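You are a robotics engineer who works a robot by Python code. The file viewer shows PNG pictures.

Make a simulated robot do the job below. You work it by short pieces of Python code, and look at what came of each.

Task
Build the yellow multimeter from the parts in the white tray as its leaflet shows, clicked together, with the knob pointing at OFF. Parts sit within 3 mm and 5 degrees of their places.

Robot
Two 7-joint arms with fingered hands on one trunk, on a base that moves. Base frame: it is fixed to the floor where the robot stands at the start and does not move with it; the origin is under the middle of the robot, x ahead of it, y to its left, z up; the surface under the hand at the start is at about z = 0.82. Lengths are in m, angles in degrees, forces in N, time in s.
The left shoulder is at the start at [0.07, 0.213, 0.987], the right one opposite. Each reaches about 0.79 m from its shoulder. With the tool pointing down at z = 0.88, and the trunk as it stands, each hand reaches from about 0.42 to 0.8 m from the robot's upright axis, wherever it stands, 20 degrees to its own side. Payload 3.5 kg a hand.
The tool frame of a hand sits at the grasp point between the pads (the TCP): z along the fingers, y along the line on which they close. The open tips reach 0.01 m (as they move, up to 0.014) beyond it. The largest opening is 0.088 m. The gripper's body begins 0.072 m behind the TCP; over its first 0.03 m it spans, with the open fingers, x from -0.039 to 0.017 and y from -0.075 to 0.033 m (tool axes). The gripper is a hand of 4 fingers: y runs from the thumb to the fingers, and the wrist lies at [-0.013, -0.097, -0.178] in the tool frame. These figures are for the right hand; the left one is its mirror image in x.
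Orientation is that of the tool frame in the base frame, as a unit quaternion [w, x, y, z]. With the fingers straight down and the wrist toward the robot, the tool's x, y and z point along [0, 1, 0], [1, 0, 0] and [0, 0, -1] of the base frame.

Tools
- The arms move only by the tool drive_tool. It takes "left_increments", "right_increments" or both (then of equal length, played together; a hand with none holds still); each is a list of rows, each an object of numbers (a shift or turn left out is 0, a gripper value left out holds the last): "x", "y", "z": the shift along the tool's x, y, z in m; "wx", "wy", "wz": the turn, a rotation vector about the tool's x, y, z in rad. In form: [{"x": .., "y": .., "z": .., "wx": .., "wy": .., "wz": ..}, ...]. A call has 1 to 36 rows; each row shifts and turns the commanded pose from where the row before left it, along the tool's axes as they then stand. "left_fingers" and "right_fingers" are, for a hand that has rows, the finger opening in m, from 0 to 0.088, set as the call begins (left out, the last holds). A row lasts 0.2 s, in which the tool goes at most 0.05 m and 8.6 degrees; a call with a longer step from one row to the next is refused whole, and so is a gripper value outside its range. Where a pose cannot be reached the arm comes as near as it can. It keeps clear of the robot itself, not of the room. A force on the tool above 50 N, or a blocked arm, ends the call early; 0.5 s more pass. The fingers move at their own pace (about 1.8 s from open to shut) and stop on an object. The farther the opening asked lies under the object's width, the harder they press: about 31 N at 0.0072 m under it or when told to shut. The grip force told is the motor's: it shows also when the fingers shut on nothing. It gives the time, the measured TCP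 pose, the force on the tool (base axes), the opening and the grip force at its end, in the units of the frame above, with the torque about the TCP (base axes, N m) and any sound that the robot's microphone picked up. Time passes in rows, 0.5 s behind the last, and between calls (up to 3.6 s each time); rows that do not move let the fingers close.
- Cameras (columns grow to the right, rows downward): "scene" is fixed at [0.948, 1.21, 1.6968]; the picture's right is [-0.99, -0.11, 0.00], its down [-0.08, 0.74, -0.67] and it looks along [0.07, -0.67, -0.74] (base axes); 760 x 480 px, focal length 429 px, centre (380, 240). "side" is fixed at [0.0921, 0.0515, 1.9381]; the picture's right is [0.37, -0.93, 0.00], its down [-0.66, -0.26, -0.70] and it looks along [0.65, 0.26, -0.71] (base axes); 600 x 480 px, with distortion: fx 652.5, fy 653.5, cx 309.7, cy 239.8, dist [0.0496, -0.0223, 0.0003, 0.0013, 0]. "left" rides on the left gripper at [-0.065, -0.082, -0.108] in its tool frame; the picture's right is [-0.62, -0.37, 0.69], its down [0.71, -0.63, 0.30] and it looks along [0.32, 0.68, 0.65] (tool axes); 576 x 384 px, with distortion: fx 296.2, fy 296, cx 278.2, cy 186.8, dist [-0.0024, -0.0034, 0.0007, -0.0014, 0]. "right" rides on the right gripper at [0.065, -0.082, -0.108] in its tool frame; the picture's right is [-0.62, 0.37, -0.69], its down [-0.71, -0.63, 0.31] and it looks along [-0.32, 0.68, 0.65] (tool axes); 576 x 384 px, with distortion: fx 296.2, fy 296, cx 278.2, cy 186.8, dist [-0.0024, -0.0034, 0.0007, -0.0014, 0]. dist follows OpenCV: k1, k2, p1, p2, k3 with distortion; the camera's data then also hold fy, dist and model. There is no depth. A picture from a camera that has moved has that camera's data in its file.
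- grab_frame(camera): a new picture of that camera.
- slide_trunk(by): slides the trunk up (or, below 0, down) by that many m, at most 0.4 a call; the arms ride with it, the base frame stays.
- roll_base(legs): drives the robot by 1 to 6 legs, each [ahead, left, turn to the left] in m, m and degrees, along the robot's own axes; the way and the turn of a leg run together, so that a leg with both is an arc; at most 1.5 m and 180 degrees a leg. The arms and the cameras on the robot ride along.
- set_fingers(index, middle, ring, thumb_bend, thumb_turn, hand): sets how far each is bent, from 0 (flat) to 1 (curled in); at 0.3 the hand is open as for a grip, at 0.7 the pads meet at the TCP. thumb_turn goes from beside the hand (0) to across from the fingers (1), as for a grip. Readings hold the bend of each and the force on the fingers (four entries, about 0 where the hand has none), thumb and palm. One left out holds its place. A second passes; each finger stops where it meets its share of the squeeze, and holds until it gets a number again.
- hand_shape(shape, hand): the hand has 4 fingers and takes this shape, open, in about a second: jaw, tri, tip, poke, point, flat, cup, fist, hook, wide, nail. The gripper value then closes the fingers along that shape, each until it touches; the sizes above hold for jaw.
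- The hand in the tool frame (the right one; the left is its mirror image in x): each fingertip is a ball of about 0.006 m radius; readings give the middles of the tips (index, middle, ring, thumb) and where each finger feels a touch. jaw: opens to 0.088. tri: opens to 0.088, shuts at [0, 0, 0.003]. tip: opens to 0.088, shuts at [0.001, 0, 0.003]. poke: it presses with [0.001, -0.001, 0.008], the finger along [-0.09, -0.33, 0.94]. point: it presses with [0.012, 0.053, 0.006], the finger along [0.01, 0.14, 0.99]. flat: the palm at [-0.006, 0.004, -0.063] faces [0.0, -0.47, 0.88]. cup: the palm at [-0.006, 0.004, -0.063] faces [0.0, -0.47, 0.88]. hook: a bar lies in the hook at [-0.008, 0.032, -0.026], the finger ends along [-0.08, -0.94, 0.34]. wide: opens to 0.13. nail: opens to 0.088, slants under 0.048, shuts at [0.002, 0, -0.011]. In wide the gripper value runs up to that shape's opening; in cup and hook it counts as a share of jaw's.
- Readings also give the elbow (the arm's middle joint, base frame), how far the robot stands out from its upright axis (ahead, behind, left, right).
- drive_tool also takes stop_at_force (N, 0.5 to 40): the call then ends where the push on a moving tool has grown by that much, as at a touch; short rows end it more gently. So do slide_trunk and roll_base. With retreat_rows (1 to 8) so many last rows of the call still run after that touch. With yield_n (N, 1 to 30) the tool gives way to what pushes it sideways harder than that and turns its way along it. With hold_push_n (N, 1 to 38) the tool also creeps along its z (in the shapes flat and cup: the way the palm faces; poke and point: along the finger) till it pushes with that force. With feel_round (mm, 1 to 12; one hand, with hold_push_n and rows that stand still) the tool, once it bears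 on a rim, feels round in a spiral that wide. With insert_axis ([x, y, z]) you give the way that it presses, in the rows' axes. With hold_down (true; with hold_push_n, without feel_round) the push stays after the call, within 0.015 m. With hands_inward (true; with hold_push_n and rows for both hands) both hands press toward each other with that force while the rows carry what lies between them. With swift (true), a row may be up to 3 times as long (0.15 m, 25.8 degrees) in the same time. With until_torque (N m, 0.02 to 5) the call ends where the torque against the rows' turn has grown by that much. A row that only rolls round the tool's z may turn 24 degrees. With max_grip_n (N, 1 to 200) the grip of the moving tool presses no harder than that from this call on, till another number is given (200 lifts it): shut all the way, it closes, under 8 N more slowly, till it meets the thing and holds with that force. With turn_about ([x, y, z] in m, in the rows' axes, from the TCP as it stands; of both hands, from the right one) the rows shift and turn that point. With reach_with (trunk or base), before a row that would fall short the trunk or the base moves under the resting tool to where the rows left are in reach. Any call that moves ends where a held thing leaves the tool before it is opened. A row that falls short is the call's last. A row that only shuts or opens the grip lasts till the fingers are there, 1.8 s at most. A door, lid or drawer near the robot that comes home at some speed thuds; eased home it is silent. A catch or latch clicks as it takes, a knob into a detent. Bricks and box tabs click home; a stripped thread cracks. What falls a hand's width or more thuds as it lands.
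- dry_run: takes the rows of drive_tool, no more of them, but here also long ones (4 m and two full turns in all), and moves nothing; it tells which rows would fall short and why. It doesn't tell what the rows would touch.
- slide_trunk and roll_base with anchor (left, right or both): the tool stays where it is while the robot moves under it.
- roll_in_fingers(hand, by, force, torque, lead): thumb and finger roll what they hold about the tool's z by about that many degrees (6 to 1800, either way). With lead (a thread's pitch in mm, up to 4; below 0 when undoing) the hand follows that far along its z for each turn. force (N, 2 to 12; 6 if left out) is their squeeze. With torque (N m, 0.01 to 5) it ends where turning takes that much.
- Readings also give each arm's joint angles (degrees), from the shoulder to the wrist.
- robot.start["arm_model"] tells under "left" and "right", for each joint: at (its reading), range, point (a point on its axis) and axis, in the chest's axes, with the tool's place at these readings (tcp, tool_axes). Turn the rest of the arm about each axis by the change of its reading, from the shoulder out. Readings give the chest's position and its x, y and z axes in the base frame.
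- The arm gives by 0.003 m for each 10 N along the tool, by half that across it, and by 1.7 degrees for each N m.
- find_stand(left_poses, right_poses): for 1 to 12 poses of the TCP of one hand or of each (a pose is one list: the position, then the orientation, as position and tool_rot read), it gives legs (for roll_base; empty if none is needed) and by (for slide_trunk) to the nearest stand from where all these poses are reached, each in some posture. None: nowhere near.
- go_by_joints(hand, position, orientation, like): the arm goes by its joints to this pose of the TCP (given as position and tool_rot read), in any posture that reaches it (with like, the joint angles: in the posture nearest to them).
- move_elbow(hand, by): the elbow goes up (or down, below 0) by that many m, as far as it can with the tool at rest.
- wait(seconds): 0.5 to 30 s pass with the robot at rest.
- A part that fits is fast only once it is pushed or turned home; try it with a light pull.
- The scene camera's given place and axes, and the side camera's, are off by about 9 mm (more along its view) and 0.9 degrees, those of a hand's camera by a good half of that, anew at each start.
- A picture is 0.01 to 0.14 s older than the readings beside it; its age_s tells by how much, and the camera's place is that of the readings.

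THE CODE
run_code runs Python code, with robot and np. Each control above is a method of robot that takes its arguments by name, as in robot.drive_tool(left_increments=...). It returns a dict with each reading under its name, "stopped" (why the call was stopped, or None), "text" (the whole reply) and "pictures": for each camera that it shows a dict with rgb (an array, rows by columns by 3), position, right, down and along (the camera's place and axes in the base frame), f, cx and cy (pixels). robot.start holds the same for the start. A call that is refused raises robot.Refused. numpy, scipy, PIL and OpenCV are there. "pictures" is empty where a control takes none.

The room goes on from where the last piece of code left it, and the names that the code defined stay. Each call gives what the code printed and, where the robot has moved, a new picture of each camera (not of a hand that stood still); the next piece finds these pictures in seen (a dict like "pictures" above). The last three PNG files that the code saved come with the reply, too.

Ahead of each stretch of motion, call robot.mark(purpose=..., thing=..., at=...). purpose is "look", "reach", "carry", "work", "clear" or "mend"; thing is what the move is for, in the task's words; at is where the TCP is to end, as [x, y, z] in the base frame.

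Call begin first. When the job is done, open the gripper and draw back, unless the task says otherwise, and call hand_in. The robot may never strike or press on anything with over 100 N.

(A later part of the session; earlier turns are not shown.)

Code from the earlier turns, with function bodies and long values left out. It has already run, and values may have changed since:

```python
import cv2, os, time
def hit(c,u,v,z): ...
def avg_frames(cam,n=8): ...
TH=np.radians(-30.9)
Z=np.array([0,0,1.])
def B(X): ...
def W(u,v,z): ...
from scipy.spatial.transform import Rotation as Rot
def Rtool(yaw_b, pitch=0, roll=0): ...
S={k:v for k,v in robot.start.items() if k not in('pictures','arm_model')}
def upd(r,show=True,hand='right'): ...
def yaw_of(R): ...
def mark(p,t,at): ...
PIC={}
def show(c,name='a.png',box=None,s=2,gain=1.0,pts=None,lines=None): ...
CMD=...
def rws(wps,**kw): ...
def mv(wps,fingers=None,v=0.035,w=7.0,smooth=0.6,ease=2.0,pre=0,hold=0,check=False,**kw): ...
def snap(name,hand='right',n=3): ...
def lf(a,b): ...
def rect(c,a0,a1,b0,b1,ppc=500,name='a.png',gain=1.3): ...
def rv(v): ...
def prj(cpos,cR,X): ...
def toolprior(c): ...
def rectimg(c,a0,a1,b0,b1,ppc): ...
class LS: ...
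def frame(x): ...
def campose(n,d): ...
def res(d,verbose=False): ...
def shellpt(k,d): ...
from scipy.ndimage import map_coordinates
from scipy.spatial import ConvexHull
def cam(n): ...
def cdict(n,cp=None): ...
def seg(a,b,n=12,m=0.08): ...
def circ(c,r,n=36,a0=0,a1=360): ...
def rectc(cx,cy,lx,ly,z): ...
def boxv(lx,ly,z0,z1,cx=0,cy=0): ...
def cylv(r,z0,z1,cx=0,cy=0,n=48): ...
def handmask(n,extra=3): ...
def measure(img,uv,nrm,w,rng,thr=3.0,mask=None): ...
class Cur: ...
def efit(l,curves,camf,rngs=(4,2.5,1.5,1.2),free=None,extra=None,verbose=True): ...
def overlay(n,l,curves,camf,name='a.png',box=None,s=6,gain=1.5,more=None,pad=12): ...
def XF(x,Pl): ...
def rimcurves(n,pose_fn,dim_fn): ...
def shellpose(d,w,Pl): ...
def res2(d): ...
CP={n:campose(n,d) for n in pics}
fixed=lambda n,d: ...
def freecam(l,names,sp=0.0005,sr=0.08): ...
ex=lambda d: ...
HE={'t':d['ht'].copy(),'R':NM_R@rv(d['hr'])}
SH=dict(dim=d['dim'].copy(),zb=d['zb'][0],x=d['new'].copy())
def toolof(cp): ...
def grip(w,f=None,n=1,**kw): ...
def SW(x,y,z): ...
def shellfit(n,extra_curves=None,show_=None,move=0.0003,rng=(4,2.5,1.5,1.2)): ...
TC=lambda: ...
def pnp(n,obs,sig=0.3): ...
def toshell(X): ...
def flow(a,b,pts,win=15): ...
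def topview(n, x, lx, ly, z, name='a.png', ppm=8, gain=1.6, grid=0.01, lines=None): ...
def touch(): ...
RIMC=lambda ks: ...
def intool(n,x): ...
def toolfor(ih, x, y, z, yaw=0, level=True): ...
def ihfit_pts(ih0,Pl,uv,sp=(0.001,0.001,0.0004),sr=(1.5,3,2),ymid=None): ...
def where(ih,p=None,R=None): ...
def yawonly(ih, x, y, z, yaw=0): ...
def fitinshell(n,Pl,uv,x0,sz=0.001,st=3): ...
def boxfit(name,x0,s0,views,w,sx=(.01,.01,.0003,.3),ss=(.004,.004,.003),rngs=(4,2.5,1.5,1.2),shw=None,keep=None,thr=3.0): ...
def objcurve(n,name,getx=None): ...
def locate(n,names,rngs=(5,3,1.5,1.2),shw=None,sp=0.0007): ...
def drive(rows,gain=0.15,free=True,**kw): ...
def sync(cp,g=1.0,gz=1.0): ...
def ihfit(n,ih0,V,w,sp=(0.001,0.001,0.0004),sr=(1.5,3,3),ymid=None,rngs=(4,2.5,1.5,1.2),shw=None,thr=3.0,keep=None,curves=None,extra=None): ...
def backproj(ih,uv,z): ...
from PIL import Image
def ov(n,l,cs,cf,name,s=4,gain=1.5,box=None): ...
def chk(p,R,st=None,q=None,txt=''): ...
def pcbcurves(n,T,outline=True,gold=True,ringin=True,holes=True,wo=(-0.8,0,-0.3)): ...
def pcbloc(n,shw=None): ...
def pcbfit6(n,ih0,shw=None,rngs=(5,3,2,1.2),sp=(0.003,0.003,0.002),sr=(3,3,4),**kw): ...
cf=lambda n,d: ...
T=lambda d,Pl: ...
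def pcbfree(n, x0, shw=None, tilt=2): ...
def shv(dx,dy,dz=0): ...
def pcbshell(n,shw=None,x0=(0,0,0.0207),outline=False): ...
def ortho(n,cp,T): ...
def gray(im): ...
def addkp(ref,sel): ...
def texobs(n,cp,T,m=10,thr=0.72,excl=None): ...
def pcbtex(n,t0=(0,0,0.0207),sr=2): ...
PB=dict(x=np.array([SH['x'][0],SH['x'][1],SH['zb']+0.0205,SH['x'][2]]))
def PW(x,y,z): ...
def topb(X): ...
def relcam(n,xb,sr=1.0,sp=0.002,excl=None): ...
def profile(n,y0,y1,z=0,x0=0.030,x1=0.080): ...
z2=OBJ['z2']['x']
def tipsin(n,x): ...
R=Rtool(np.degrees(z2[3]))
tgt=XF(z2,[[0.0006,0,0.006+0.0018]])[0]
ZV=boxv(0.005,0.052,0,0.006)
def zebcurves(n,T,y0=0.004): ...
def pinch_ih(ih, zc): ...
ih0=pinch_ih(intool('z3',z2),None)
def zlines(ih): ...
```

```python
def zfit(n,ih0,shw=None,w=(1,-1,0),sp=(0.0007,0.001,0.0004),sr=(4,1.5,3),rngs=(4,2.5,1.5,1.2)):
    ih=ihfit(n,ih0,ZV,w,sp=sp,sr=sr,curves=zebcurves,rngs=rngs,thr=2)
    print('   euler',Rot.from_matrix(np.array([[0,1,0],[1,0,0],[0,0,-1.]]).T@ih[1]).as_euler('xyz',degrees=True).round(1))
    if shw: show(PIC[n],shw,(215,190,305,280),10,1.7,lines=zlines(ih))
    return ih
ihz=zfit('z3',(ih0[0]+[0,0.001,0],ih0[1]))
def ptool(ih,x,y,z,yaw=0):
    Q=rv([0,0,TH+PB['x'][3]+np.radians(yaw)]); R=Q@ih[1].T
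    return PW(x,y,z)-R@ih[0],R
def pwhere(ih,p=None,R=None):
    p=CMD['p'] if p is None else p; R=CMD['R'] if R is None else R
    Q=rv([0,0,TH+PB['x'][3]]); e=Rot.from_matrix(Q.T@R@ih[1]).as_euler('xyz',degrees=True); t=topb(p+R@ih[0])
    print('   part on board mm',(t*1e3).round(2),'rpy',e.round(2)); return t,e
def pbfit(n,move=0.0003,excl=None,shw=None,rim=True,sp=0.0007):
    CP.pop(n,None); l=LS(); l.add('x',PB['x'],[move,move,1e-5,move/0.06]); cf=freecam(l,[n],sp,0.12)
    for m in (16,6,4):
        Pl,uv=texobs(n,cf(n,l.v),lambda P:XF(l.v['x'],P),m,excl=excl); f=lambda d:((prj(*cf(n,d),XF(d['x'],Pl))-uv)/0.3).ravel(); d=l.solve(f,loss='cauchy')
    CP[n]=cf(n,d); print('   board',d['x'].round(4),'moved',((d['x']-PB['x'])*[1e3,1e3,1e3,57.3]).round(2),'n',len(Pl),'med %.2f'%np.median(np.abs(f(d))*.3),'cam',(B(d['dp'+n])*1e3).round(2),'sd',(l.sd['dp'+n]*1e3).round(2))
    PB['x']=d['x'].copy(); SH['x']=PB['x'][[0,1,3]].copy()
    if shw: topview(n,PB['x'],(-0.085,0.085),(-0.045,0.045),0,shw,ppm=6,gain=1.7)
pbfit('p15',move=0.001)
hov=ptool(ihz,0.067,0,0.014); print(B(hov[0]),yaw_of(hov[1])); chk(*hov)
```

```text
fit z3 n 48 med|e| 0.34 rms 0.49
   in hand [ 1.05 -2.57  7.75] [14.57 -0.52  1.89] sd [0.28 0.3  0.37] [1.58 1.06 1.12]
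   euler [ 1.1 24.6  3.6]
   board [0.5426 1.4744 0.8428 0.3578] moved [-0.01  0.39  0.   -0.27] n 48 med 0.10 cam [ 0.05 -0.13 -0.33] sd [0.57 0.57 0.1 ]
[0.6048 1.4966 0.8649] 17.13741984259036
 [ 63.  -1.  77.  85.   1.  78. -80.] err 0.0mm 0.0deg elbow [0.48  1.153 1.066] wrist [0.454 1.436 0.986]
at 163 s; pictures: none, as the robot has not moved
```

```python
ims=[]
for n in ['z2','z3']:
    show(PIC[n],'a.png',(218,192,274,248),13,2.0); ims.append(np.array(Image.open('a.png')))
Image.fromarray(np.hstack(ims)).save('a.png')
def prof(n,a,b,half=14):
    a=np.array(a,float);b=np.array(b,float); t=(b-a)/np.linalg.norm(b-a); nn=np.array([t[1],-t[0]]); s=np.arange(-half,half,0.5)
    P=a+np.linspace(0,1,12)[:,None,None]*(b-a)+s[None,:,None]*nn
    im=np.asarray(PIC[n]['rgb']).astype(float); return s,np.stack([map_coordinates(im[...,k],[P[...,1],P[...,0]],order=3).mean(0) for k in range(3)],1)
out=np.full((420,1120,3),255,np.uint8)
for k,(n,a,b) in enumerate([('z2',(240,204.5),(252,215.5)),('z3',(239,209),(251,220))]):
    s,p=prof(n,a,b)
    for j,col in enumerate([(255,0,0),(0,160,0),(0,0,255)]):
        cv2.polylines(out,[np.stack([(s+14)*20+560*k,410-p[:,j]*3.2],1).astype(np.int32)],False,col,1,cv2.LINE_AA)
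    for x in range(-14,14,2): cv2.putText(out,str(x),(int((x+14)*20+560*k)-5,415),0,0.35,(0,0,0),1)
Image.fromarray(out).save('b.png')
```

```text
at 163 s; pictures: a.png, b.png
```

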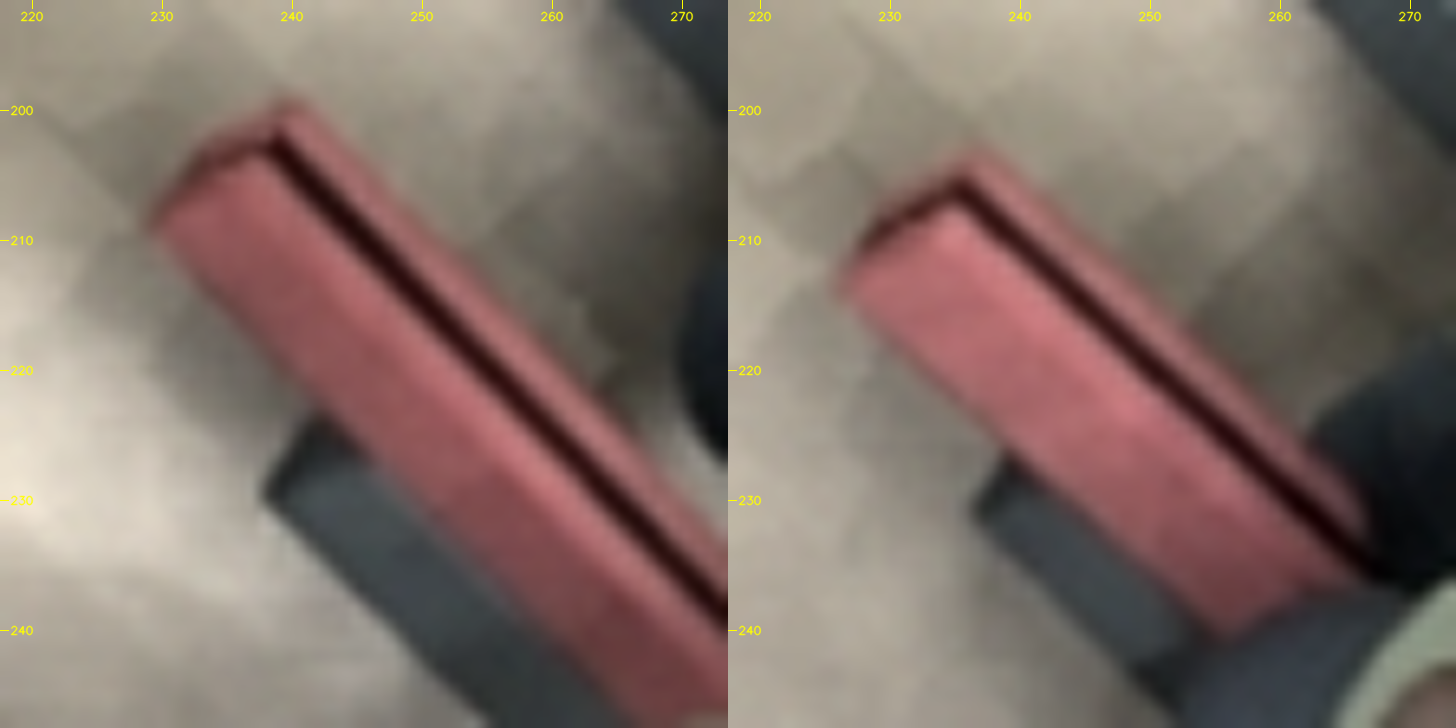

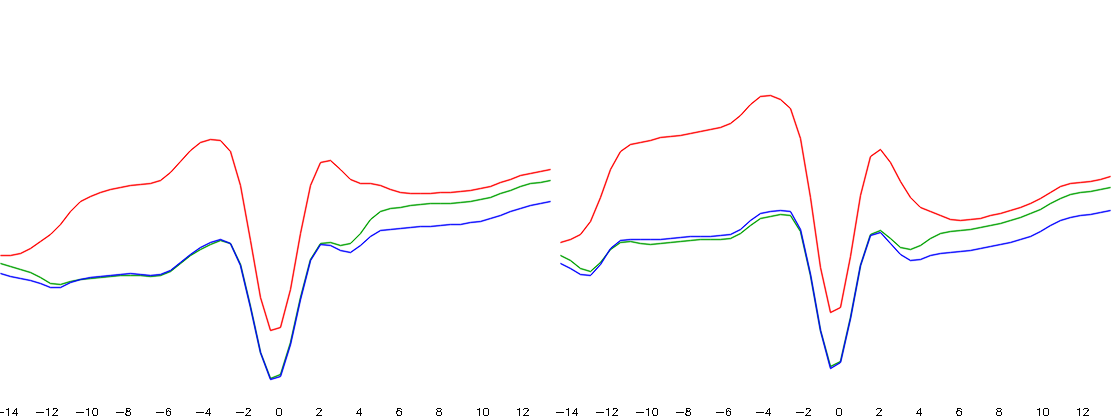

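```python
def zebcurves(n,T,y0=0.008):
    return [Cur(n,lambda d:T(d,seg([0.0007,y0,0.006],[0.0007,0.026,0.006],14)),(-0.6,-0.2,-0.2),thr=4),Cur(n,lambda d:T(d,seg([-0.0007,0.026,0.006],[-0.0007,y0,0.006],14)),(-0.6,-0.2,-0.2),thr=4),
            Cur(n,lambda d:T(d,seg([-0.0007,0.026,0.0005],[-0.0007,0.026,0.0055],6)),(-0.6,-0.2,-0.2),thr=4)]
def zfit(n,ih0,shw=None,sp=(0.0007,0.001,0.0003),sr=(1,0.7,3),rngs=(4,2.5,1.5,1.2)):
    ih=ihfit(n,ih0,None,None,sp=sp,sr=sr,curves=zebcurves,rngs=rngs)
    print('   euler',Rot.from_matrix(np.array([[0,1,0],[1,0,0],[0,0,-1.]]).T@ih[1]).as_euler('xyz',degrees=True).round(1))
    if shw: show(PIC[n],shw,(215,190,305,280),9,1.7,lines=zlines(ih))
    return ih
a=intool('z2',z2); b=zfit('z2',a); print('bias',(b[0]-a[0])*1e3)
a=intool('z3',z2); Rr=a[1]@Rot.from_euler('yz',[9,3.6],degrees=True).as_matrix(); c=a[0]+a[1]@[0,0,0.0055]; c[1]=-0.0012
ihz=zfit('z3',(c-Rr@[0,0,0.0055],Rr),'a.png')
```

```text
fit z2 n 34 med|e| 0.07 rms 0.17
   in hand [ 0.28 -0.55  6.88] [ 0.06 -0.07 -0.06] sd [0.21 0.3  0.29] [0.97 0.66 0.75]
   euler [-0.1  0.1 -0. ]
bias [-0.5904 -0.0993 -0.0438]
  fit z3 n 30 med|e| 0.10 rms 0.11
   in hand [ 0.08 -1.79  7.99] [-0.11  0.02  0.1 ] sd [0.22 0.32 0.29] [0.97 0.66 0.81]
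   euler [0.  9.  3.5]
at 163 s; pictures: a.png
```

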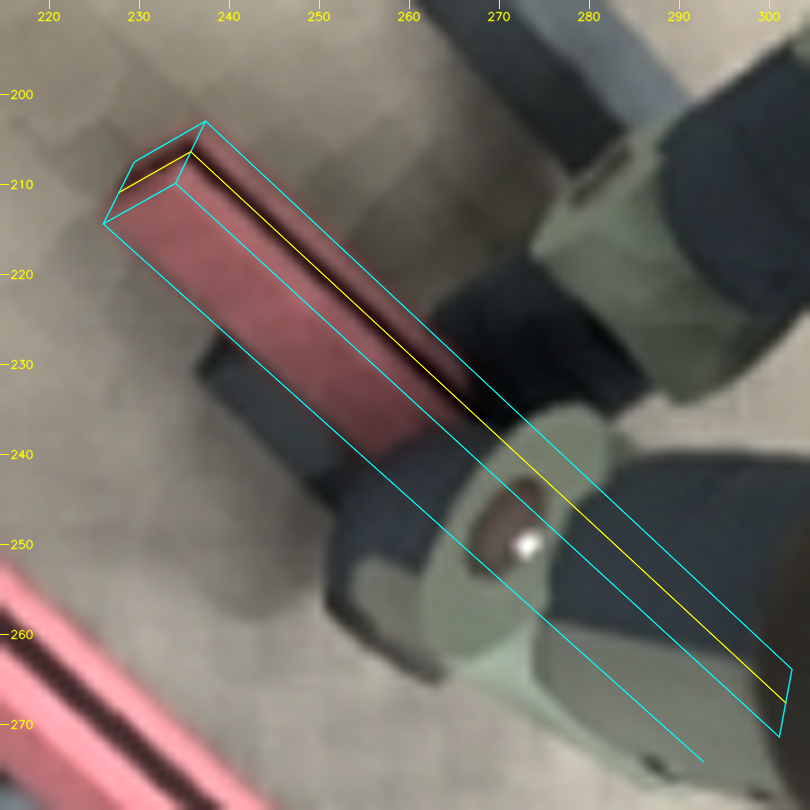

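```python
hov=ptool(ihz,0.067,0,0.013)
mark('carry','zebra strip',ptool(ihz,0.067,0,0.003)[0])
mv([(CMD['p']+Z*0.02,CMD['R']),(W(0.595,1.12,0.885),Rtool(4,-2)),(hov[0]+W(0,-0.035,0.016)-W(0,0,0),hov[1]),hov],v=0.04,w=8,gain=0.2,check=True)
print(S['right_fingertips'],S['right_joint angles'],touch())
snap('z4'); pbfit('z4',shw='b.png'); ihz4=zfit('z4',ihz,'a.png',sr=(1.5,3,3)); pwhere(ihz4,*toolof(CP['z4']));
```

```text
t 167.6 stop None | right B [0.6044 1.4968 0.8624] yaw 17.2 F [0.2, 0.2, -0.2] w 0.0 gf 4.3
    right joints allow a turn about the tool's z of: [20.0, -120.0]
   cmd [0.6059 1.4979 0.8639] meas-cmd mm [-1.5 -1.2 -1.5] deg [-0.06 -0.14  0.22] chest z 1.2026
[[0.0014, 0.0047, 0.0037], [-0.0076, -0.0024, -0.0469], [-0.0205, -0.0046, -0.0518], [0.0002, -0.0082, 0.0014]] [90.0, -17.7, 62.4, 74.5, 58.2, 38.9, -6.3] ['right_touch: [[0.0005, 0.0021, 0.0032], -, -, [-0.0003, -0.0034, 0.0028]]']
   board [0.5425 1.4745 0.8428 0.356 ] moved [-0.09  0.05  0.   -0.1 ] n 18 med 0.16 cam [ 0.51 -0.21 -1.43] sd [0.28 0.32 0.19]
  fit z4 n 30 med|e| 0.08 rms 0.06
   in hand [ 0.14 -1.7   7.98] [-0.59  0.35 -1.4 ] sd [0.43 0.33 0.29] [1.39 1.68 1.3 ]
   euler [0.3 8.4 5. ]
   part on board mm [66.51 -0.95  9.98] rpy [ 0.05 -0.69  1.71]
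at 168 s; pictures: scene, right, side, b.png, a.png
```

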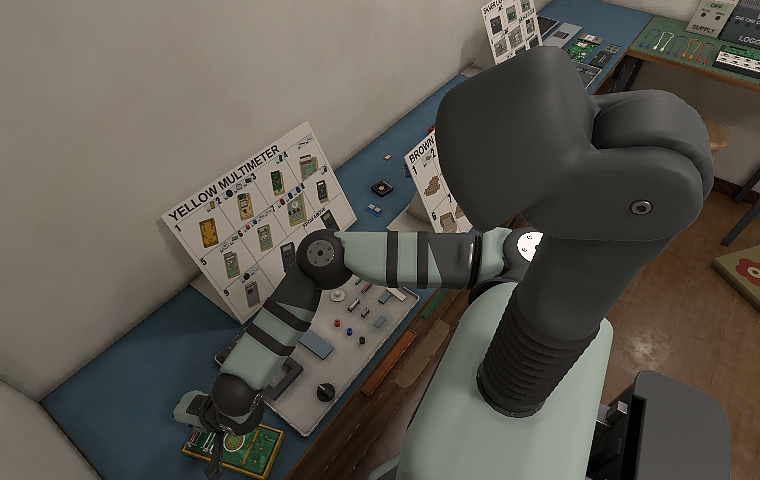

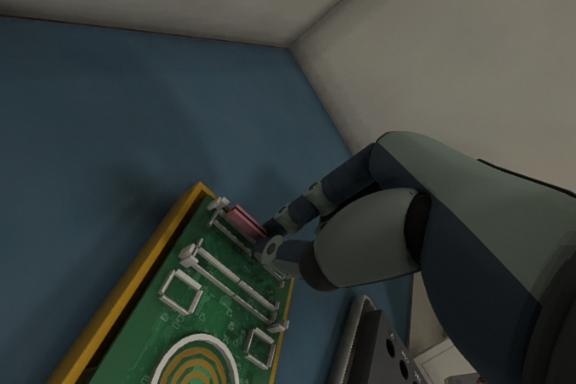

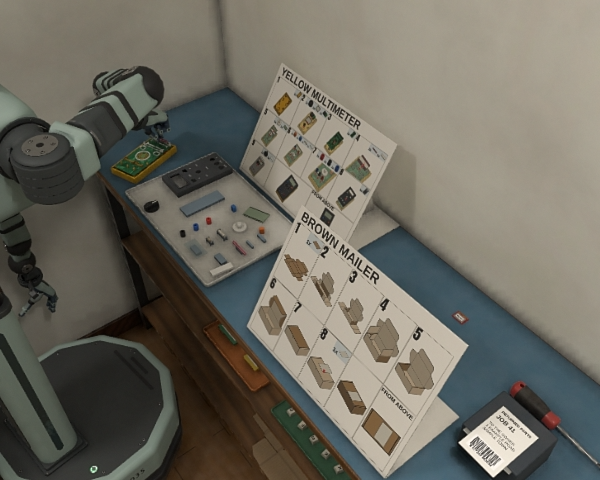

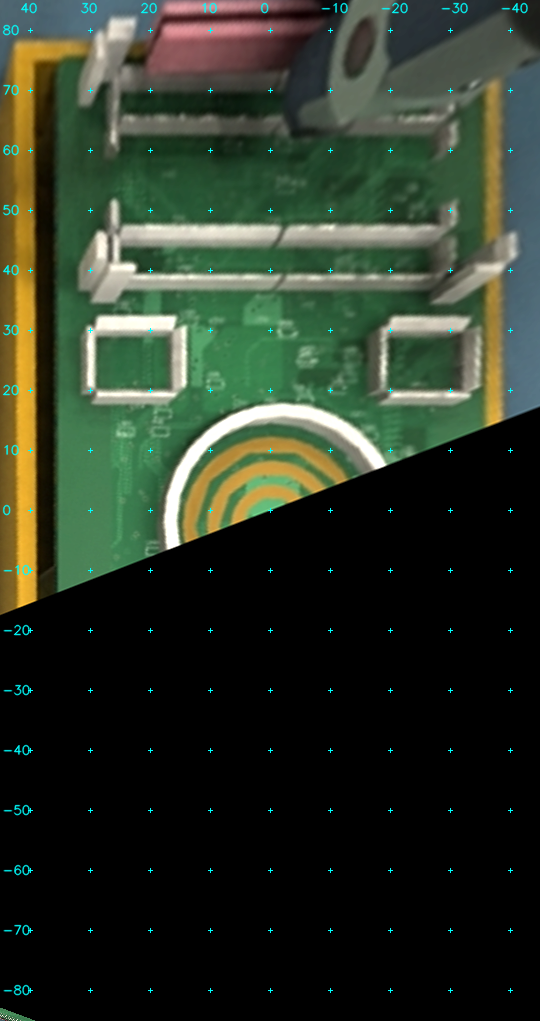

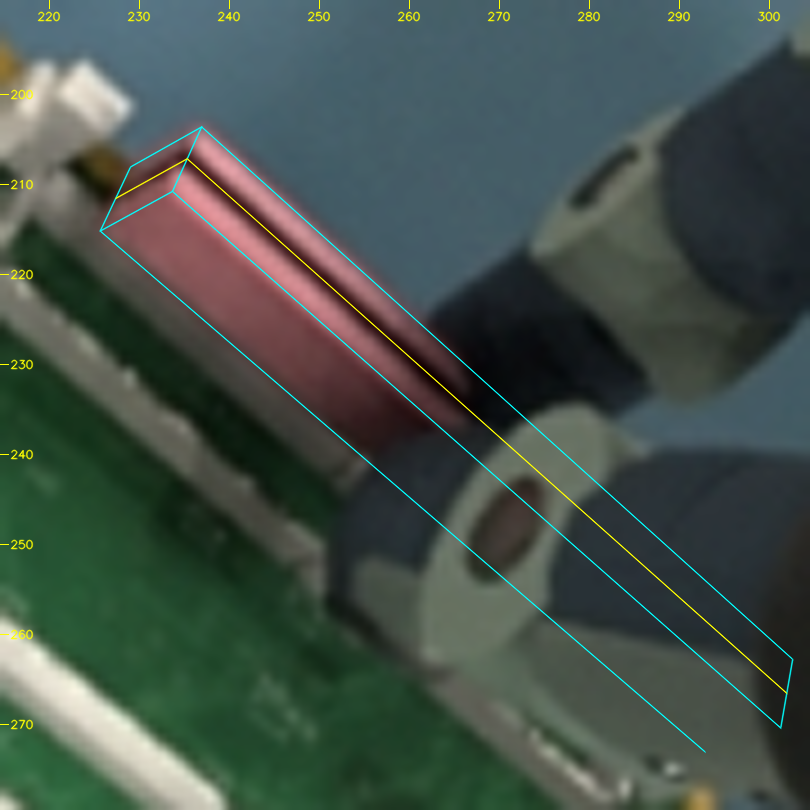

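```python
def corr(ih,n,x,y,z,yaw=0,g=0.8,gz=0.8,level=False):
    # new commanded pose: the seen error of the part is taken off the command
    p,R=toolof(CP[n]); 
    if level: pt,Rt=ptool(ih,x,y,z,yaw)
    else:
        Q=rv([0,0,TH+PB['x'][3]+np.radians(yaw)]); M=Q.T@R@ih[1]; a=np.arctan2(M[1,0]-M[0,1],M[0,0]+M[1,1]); Rt=rv([0,0,-a])@R; pt=PW(x,y,z)-Rt@ih[0]
    e=p-CMD['p']; print('   seen-cmd',(B(e)*1e3).round(1))
    return pt-e*[g,g,gz], Rt@R.T@CMD['R']
# note: CMD was already drawn 20% toward the reading
tgt=corr(ihz4,'z4',0.0669,0.0002,0.0052,g=0.7,gz=0.7)
mv([tgt],v=0.002,w=1,gain=0,stop_at_force=1.5,ease=1)
snap('z5'); pbfit('z5'); ihz5=zfit('z5',ihz4,'a.png',sr=(1,1,2)); pwhere(ihz5,*toolof(CP['z5'])); print(touch())
```

```text
seen-cmd [ 0.  -1.  -2.7]
t 168.9 stop None | right B [0.6042 1.4977 0.8575] yaw 15.5 F [0.1, -0.6, -0.1] w 0.0 gf 4.2
    right joints allow a turn about the tool's z of: [10.0, -120.0]
   cmd [0.6056 1.4986 0.858 ] meas-cmd mm [-1.3 -0.9 -0.5] deg [-0.24  0.06  0.15] chest z 1.2026
   board [0.5425 1.4745 0.8428 0.3549] moved [-0.02  0.06  0.   -0.07] n 11 med 0.14 cam [ 0.11 -0.32 -0.72] sd [0.29 0.34 0.28]
  fit z5 n 30 med|e| 0.07 rms 0.05
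   in hand [ 0.01 -1.67  7.96] [-0.14  0.02 -0.08] sd [0.26 0.31 0.29] [0.97 0.88 0.85]
   euler [0.3 8.2 5. ]
   part on board mm [66.28  0.35  5.47] rpy [-0.08 -0.62  0.13]
['right_touch: [[0.0015, 0.002, 0.003], -, -, [0.0001, -0.0029, 0.0027]]']
at 169 s; pictures: scene, right, side, a.png
```

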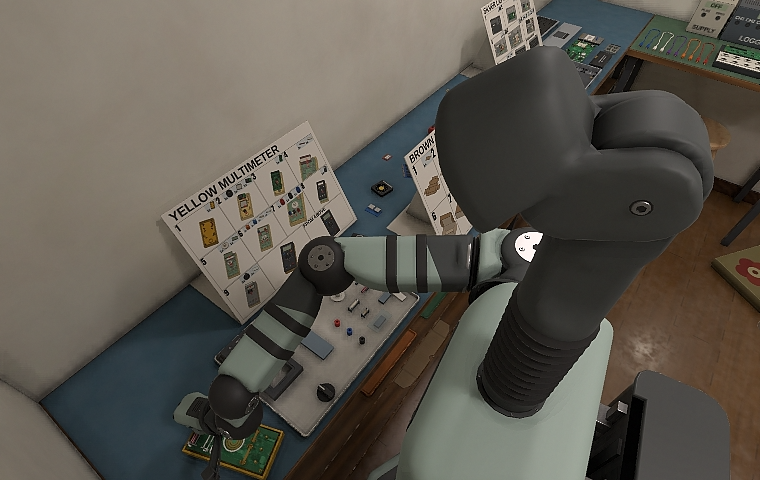

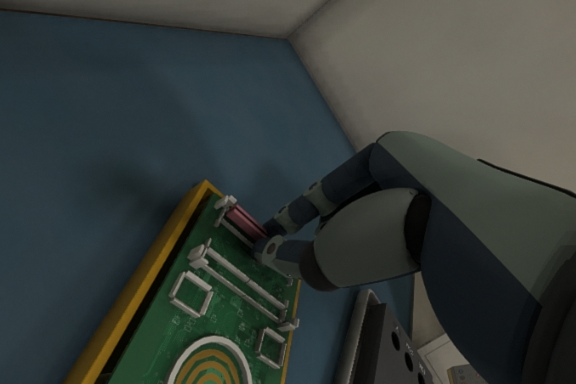

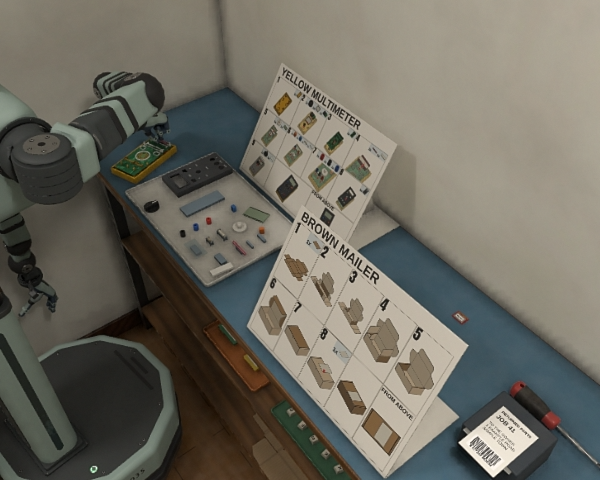

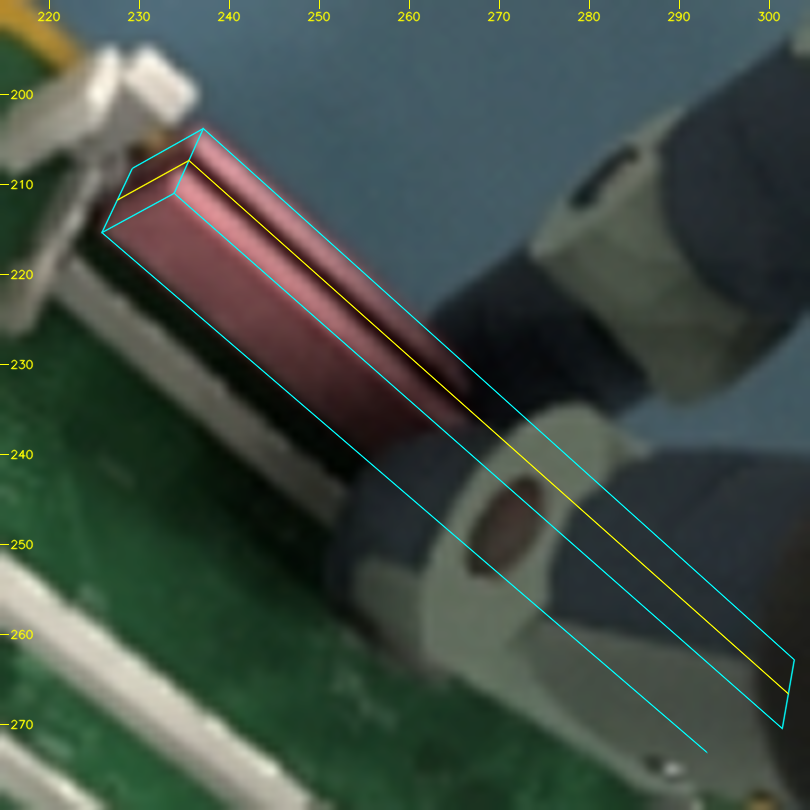

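```python
def pbv(dx,dy,dz=0): return PW(dx,dy,dz)-PW(0,0,0)
def lower(dx,dy,dz,step=0.001,nlat=2,**kw):
    n=int(np.ceil(dz/step)); rows=[]
    for i in range(n):
        d=CMD['R'].T@(pbv(dx,dy)/nlat*(i<nlat)-Z*dz/n); rows.append(dict(x=float(d[0]),y=float(d[1]),z=float(d[2])))
    return drive(rows,free=False,**kw)
lower(0.0007,0,0.006,stop_at_force=2.0); print(S['right_finger forces'],touch())
snap('z6'); pbfit('z6'); ihz6=zfit('z6',ihz5,'a.png',sr=(1,1,2)); pwhere(ihz6,*toolof(CP['z6']));
```

```text
t 170.3 stop stopped in row 4 (right hand): the force on the tool changed by as much as was asked; the commanded pose now lies on the row's line, as far along as the tool got | right B [0.6056 1.4991 0.8547] yaw 15.5 F [-0.2, -0.9, 2.1] w 0.0 gf 4.2
    right joints allow a turn about the tool's z of: [10.0, -120.0] | stopped in row 4 (right hand): the force on the tool changed by as much as was asked; the commanded pose now lies on the row's line, as far along as the tool got
   cmd [0.6062 1.4988 0.8542] meas-cmd mm [-0.6  0.3  0.5] deg [-0.24  0.06  0.15] chest z 1.2026
[5.5, 0.0, 0.0, 0.0, 7.0, 0.1] ['right_touch: [[0.001, 0.0021, 0.0043], -, -, [0.0012, -0.0054, 0.0046]]']
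   board [0.5426 1.4747 0.8428 0.354 ] moved [ 0.15  0.14  0.   -0.05] n 10 med 0.10 cam [-0.81 -0.75 -0.71] sd [0.29 0.35 0.3 ]
  fit z6 n 31 med|e| 0.11 rms 0.18
   in hand [-0.15 -2.07  7.96] [-0.1  -0.37 -0.27] sd [0.26 0.3  0.29] [0.97 0.88 0.83]
   euler [-0.   8.2  5.3]
   part on board mm [66.61  0.88  4.01] rpy [-0.48 -0.69  0.37]
at 170 s; pictures: scene, side, a.png
```

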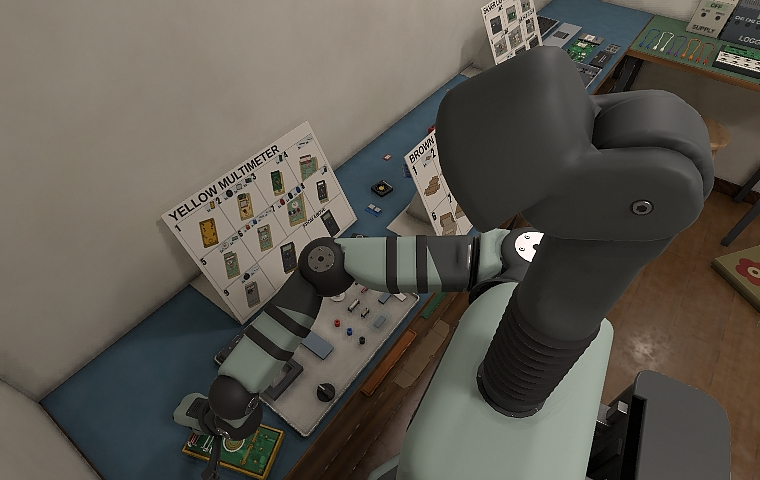

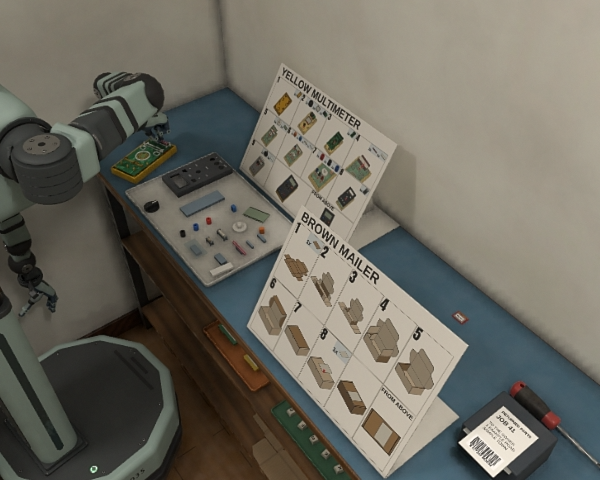

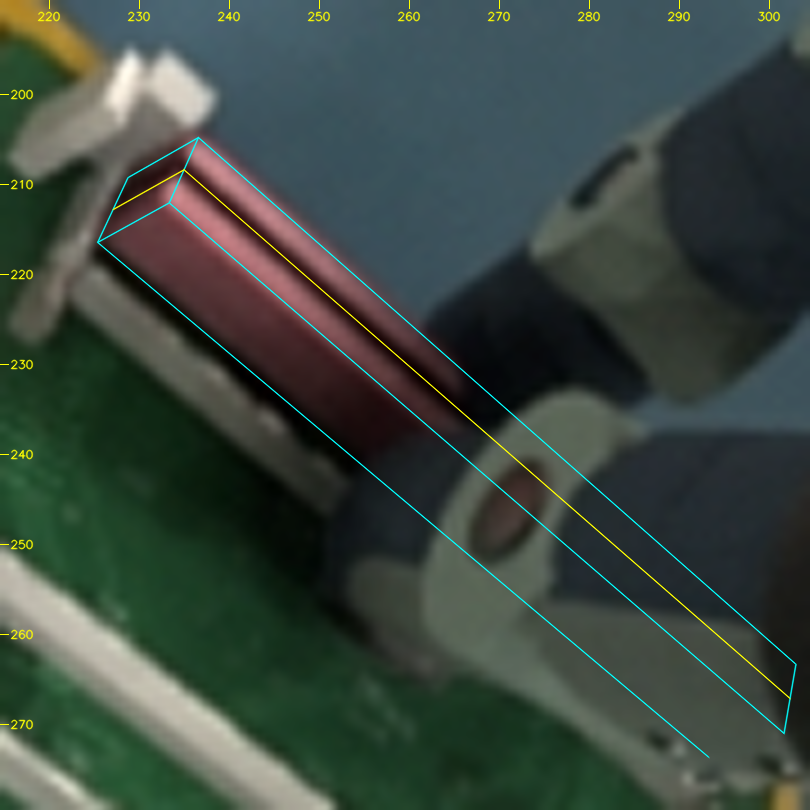

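```python
mv([(CMD['p']+pbv(0,-0.0007,0.0002),CMD['R'])],v=0.001,ease=0.5,gain=0)
tgt=CMD['p']+Z*0.022+pbv(-0.003,-0.004)
mark('clear','zebra strip',tgt)
drive([{},{},{}]+rws([(CMD['p']+Z*0.010,CMD['R']),(tgt,CMD['R'])],v=0.008),right_fingers=0.012,gain=0.3)
snap('z7'); pbfit('z7')
def pbshow(n,name,items,box=None,s=None,gain=1.8):
    L=[]
    for V in items:
        uv=prj(*cam(n),XF(PB['x'],V)); h=ConvexHull(uv).vertices; L.append(uv[np.r_[h,h[0]]])
    al=np.concatenate(L)
    if box is None: box=(max(al[:,0].min()-14,0),max(al[:,1].min()-14,0),min(al[:,0].max()+14,576),min(al[:,1].max()+14,384))
    show(PIC[n],name,box,s or min(11,950/max(box[2]-box[0],box[3]-box[1])),gain,lines=L)
pbshow('z7','a.png',[ZV+[0.0669,0,0]])
```

```text
t 170.8 stop None | right B [0.6072 1.4991 0.8546] yaw 15.5 F [-0.8, -0.5, 3.8] w 0.0 gf 4.7
    right joints allow a turn about the tool's z of: [10.0, -120.0]
   cmd [0.6065 1.4982 0.8544] meas-cmd mm [0.7 0.9 0.2] deg [-0.2   0.16  0.16] chest z 1.2026
t 174.4 stop None | right B [0.6051 1.4929 0.8764] yaw 15.5 F [-0.3, 0.5, -0.6] w 0.011 gf 0.1
    right joints allow a turn about the tool's z of: [20.0, -130.0]
   cmd [0.6051 1.4934 0.8764] meas-cmd mm [ 0.1 -0.5 -0. ] deg [-0.24  0.06  0.15] chest z 1.2026
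   board [0.5427 1.4748 0.8428 0.3562] moved [0.05 0.1  0.   0.12] n 26 med 0.15 cam [-0.25 -0.49 -0.87] sd [0.28 0.31 0.17]
at 174 s; pictures: scene, right, side, a.png
```

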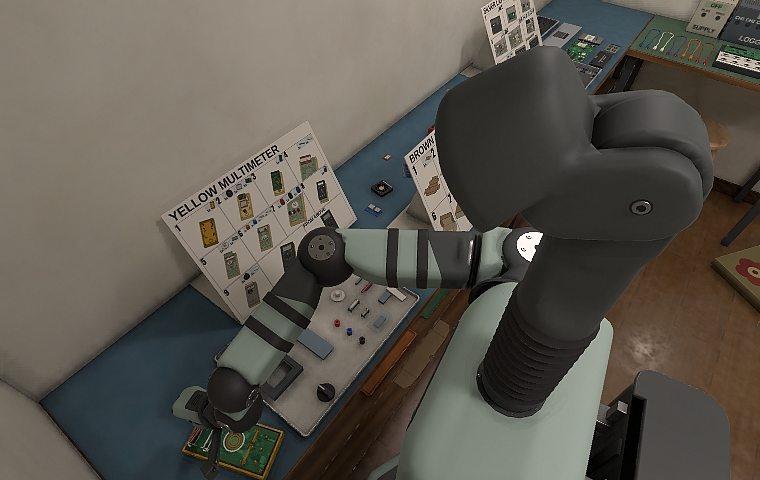

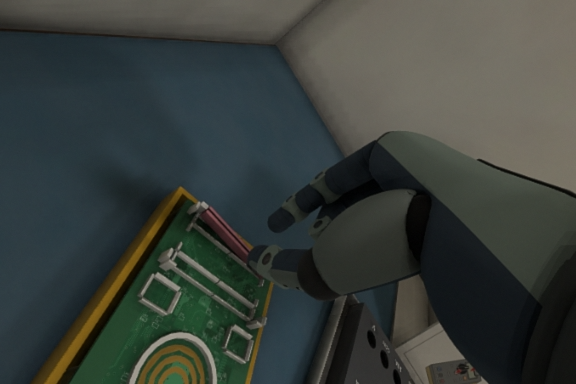

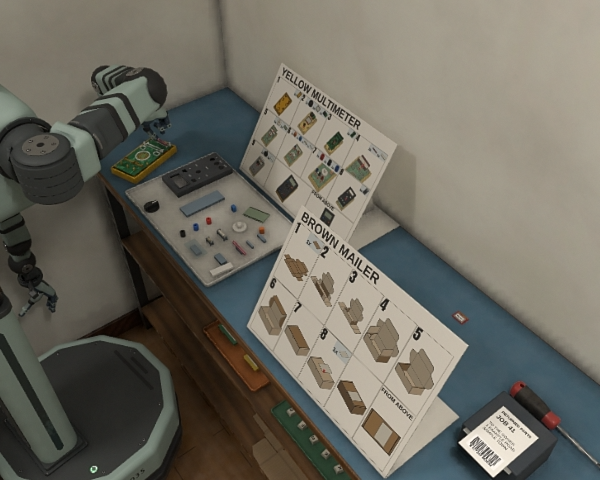

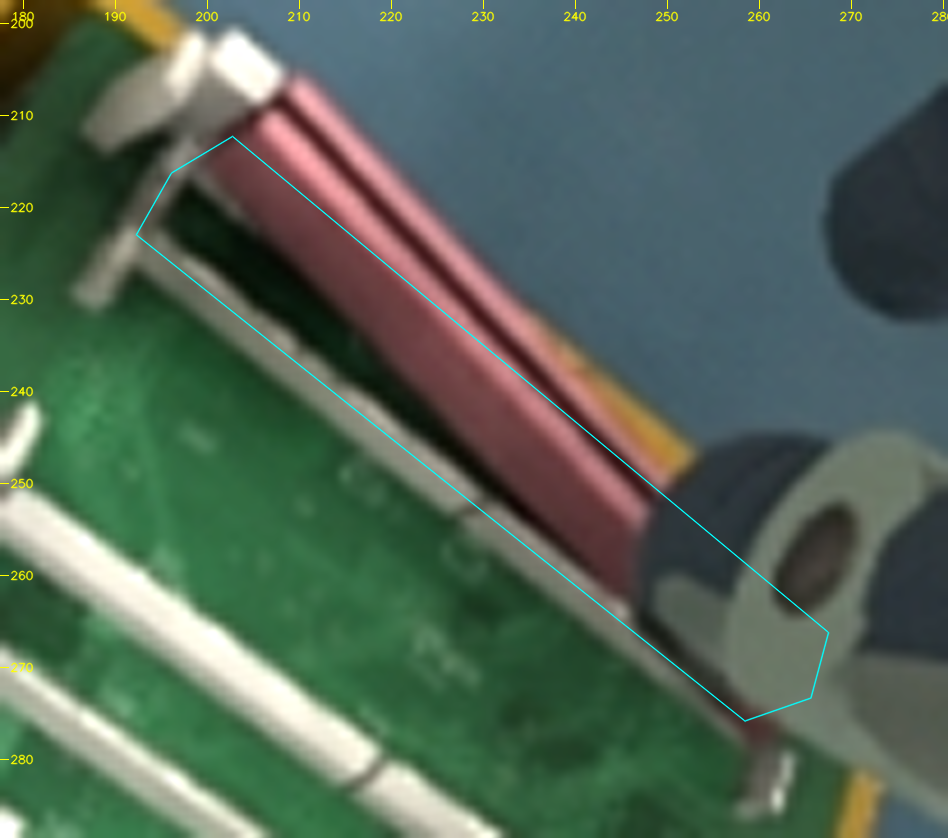

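```python
c=cdict('z7')
for nm,(u,v),zs in [('stripe L',(207.7,207.8),(0.006,0.009)),('stripe R',(249,252.5),(0.006,0.009)),('bottom L',(199,215.5),(0,0.003)),('bottom M',(245.5,263),(0,0.003)),('bottom R',(259,277),(0,0.003)),('far top L',(210,205),(0.006,0.009))]:
    print(nm,[(topb(hit(c,u,v,PB['x'][2]+z))*1e3).round(1).tolist() for z in zs])
c=avg_frames('scene',8); show(c,'a.png',(175,400,235,460),14,1.8)
c=avg_frames('side',8); show(c,'b.png',(130,120,190,175),14,1.6)
show(PIC['z7'],'c.png',(180,195,285,300),9,2.2)
```

```text
stripe L [[74.0, 24.8, 6.0], [71.4, 25.9, 9.0]]
stripe R [[68.4, -10.2, 6.0], [66.0, -8.2, 9.0]]
bottom L [[71.0, 24.8, 0.0], [68.6, 25.9, 3.0]]
bottom M [[65.8, -14.3, 0.0], [63.5, -12.2, 3.0]]
bottom R [[64.0, -26.7, 0.0], [61.7, -24.4, 3.0]]
far top L [[76.6, 24.4, 6.0], [73.9, 25.5, 9.0]]
at 174 s; pictures: a.png, b.png, c.png
```

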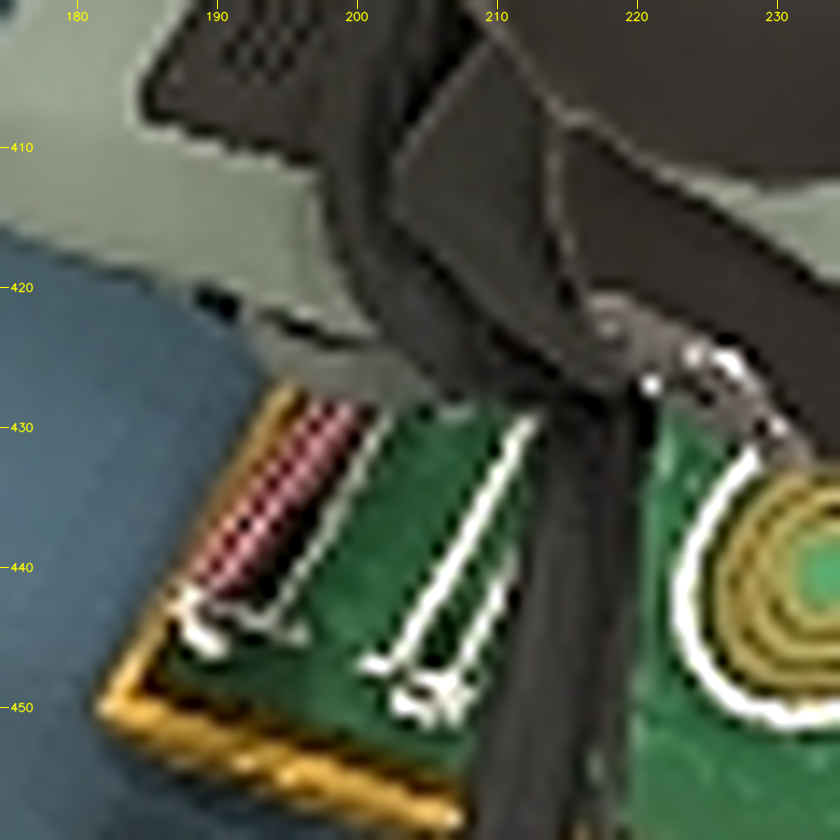

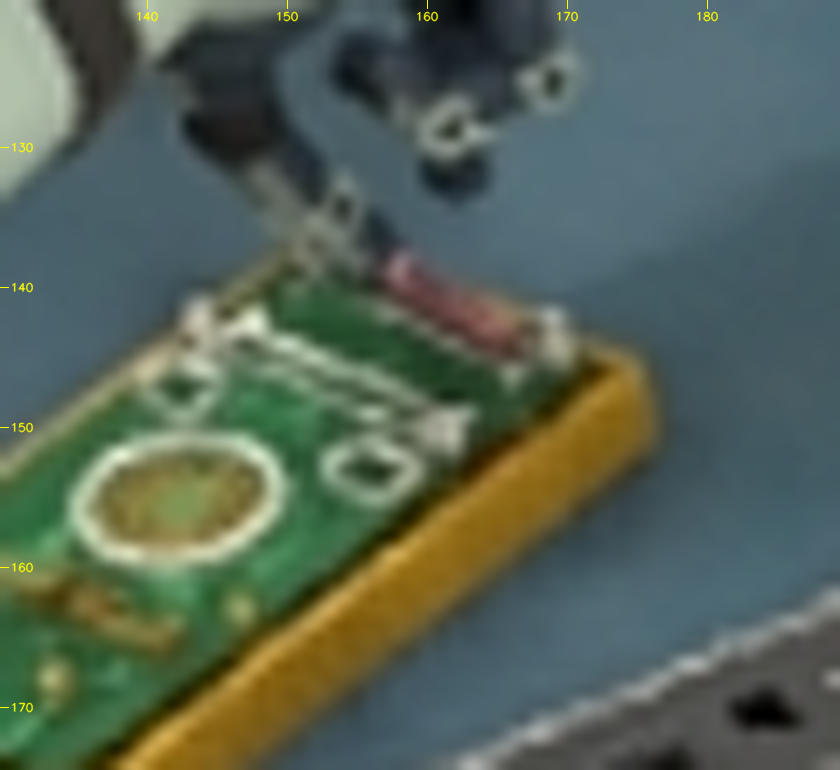

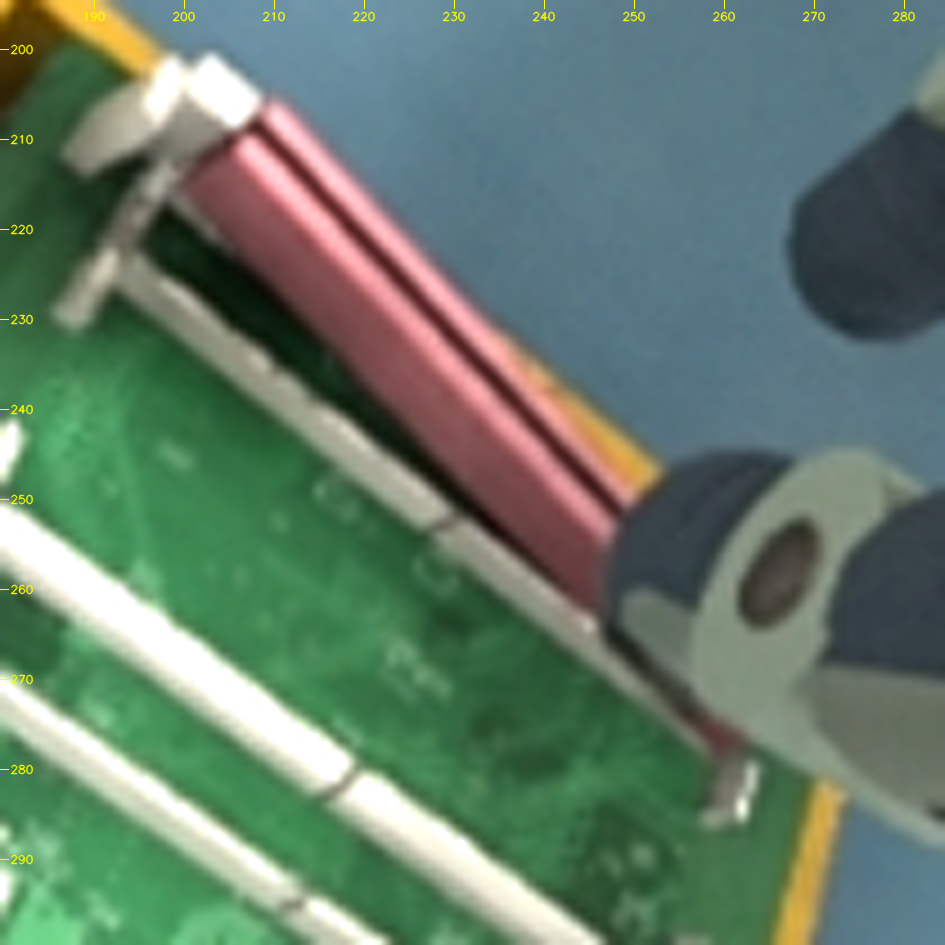

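```python
mark('mend','zebra strip',PW(0.0672,0,0.004))
upd(robot.hand_shape(shape='nail',hand='right')); print(S['right_fingertips'],S['right_bend'])
snap('n0')
mv([(PW(0.0672,0,0.030),Rtool(np.degrees(PB['x'][3])-6))],fingers=0.014,v=0.003,w=3,hold=4,gain=0.2); print(S['right_fingertips'],S['right_bend'])
snap('n1'); pbfit('n1')
show(PIC['n1'],'a.png',(180,150,380,310),6,2.2,pts=prj(HE['t'],HE['R'],np.array(S['right_fingertips'])[[0,3]]))
show(PIC['n0'],'b.png',(180,130,400,370),4,2.2,pts=prj(HE['t'],HE['R'],PIC['n0']['tips'][[0,3]]))
c=avg_frames('side',8); show(c,'c.png',(130,100,190,165),14,1.6)
```

```text
t 175.3 stop None | right B [0.6053 1.493  0.8763] yaw 15.5 F [-0.1, 0.1, 0.1] w 0.077 gf 0.1
[[0.0002, 0.0493, 0.0022], [-0.007, -0.0032, -0.0404], [-0.0214, -0.006, -0.0474], [-0.0005, -0.0509, 0.0012]] [0.32, 0.93, 0.95, 0.33, 0.98]
t 179.3 stop None | right B [0.6041 1.4997 0.8732] yaw 14.5 F [-0.3, 0.0, 0.1] w 0.0146 gf 0.1
    right joints allow a turn about the tool's z of: [10.0, -110.0]
   cmd [0.6057 1.4982 0.8728] meas-cmd mm [-1.6  1.5  0.4] deg [ 0.06 -0.15  0.07] chest z 1.2026
[[0.0013, 0.0129, -0.0096], [-0.0081, -0.0025, -0.04], [-0.0207, -0.0072, -0.0468], [0.002, -0.0135, -0.01]] [0.72, 0.93, 0.95, 0.5, 1.0]
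   board [0.5426 1.4749 0.8428 0.3573] moved [-0.05  0.09  0.    0.06] n 27 med 0.16 cam [ 0.33 -0.41 -1.07] sd [0.28 0.31 0.18]
at 179 s; pictures: scene, right, side, a.png, b.png, c.png
```

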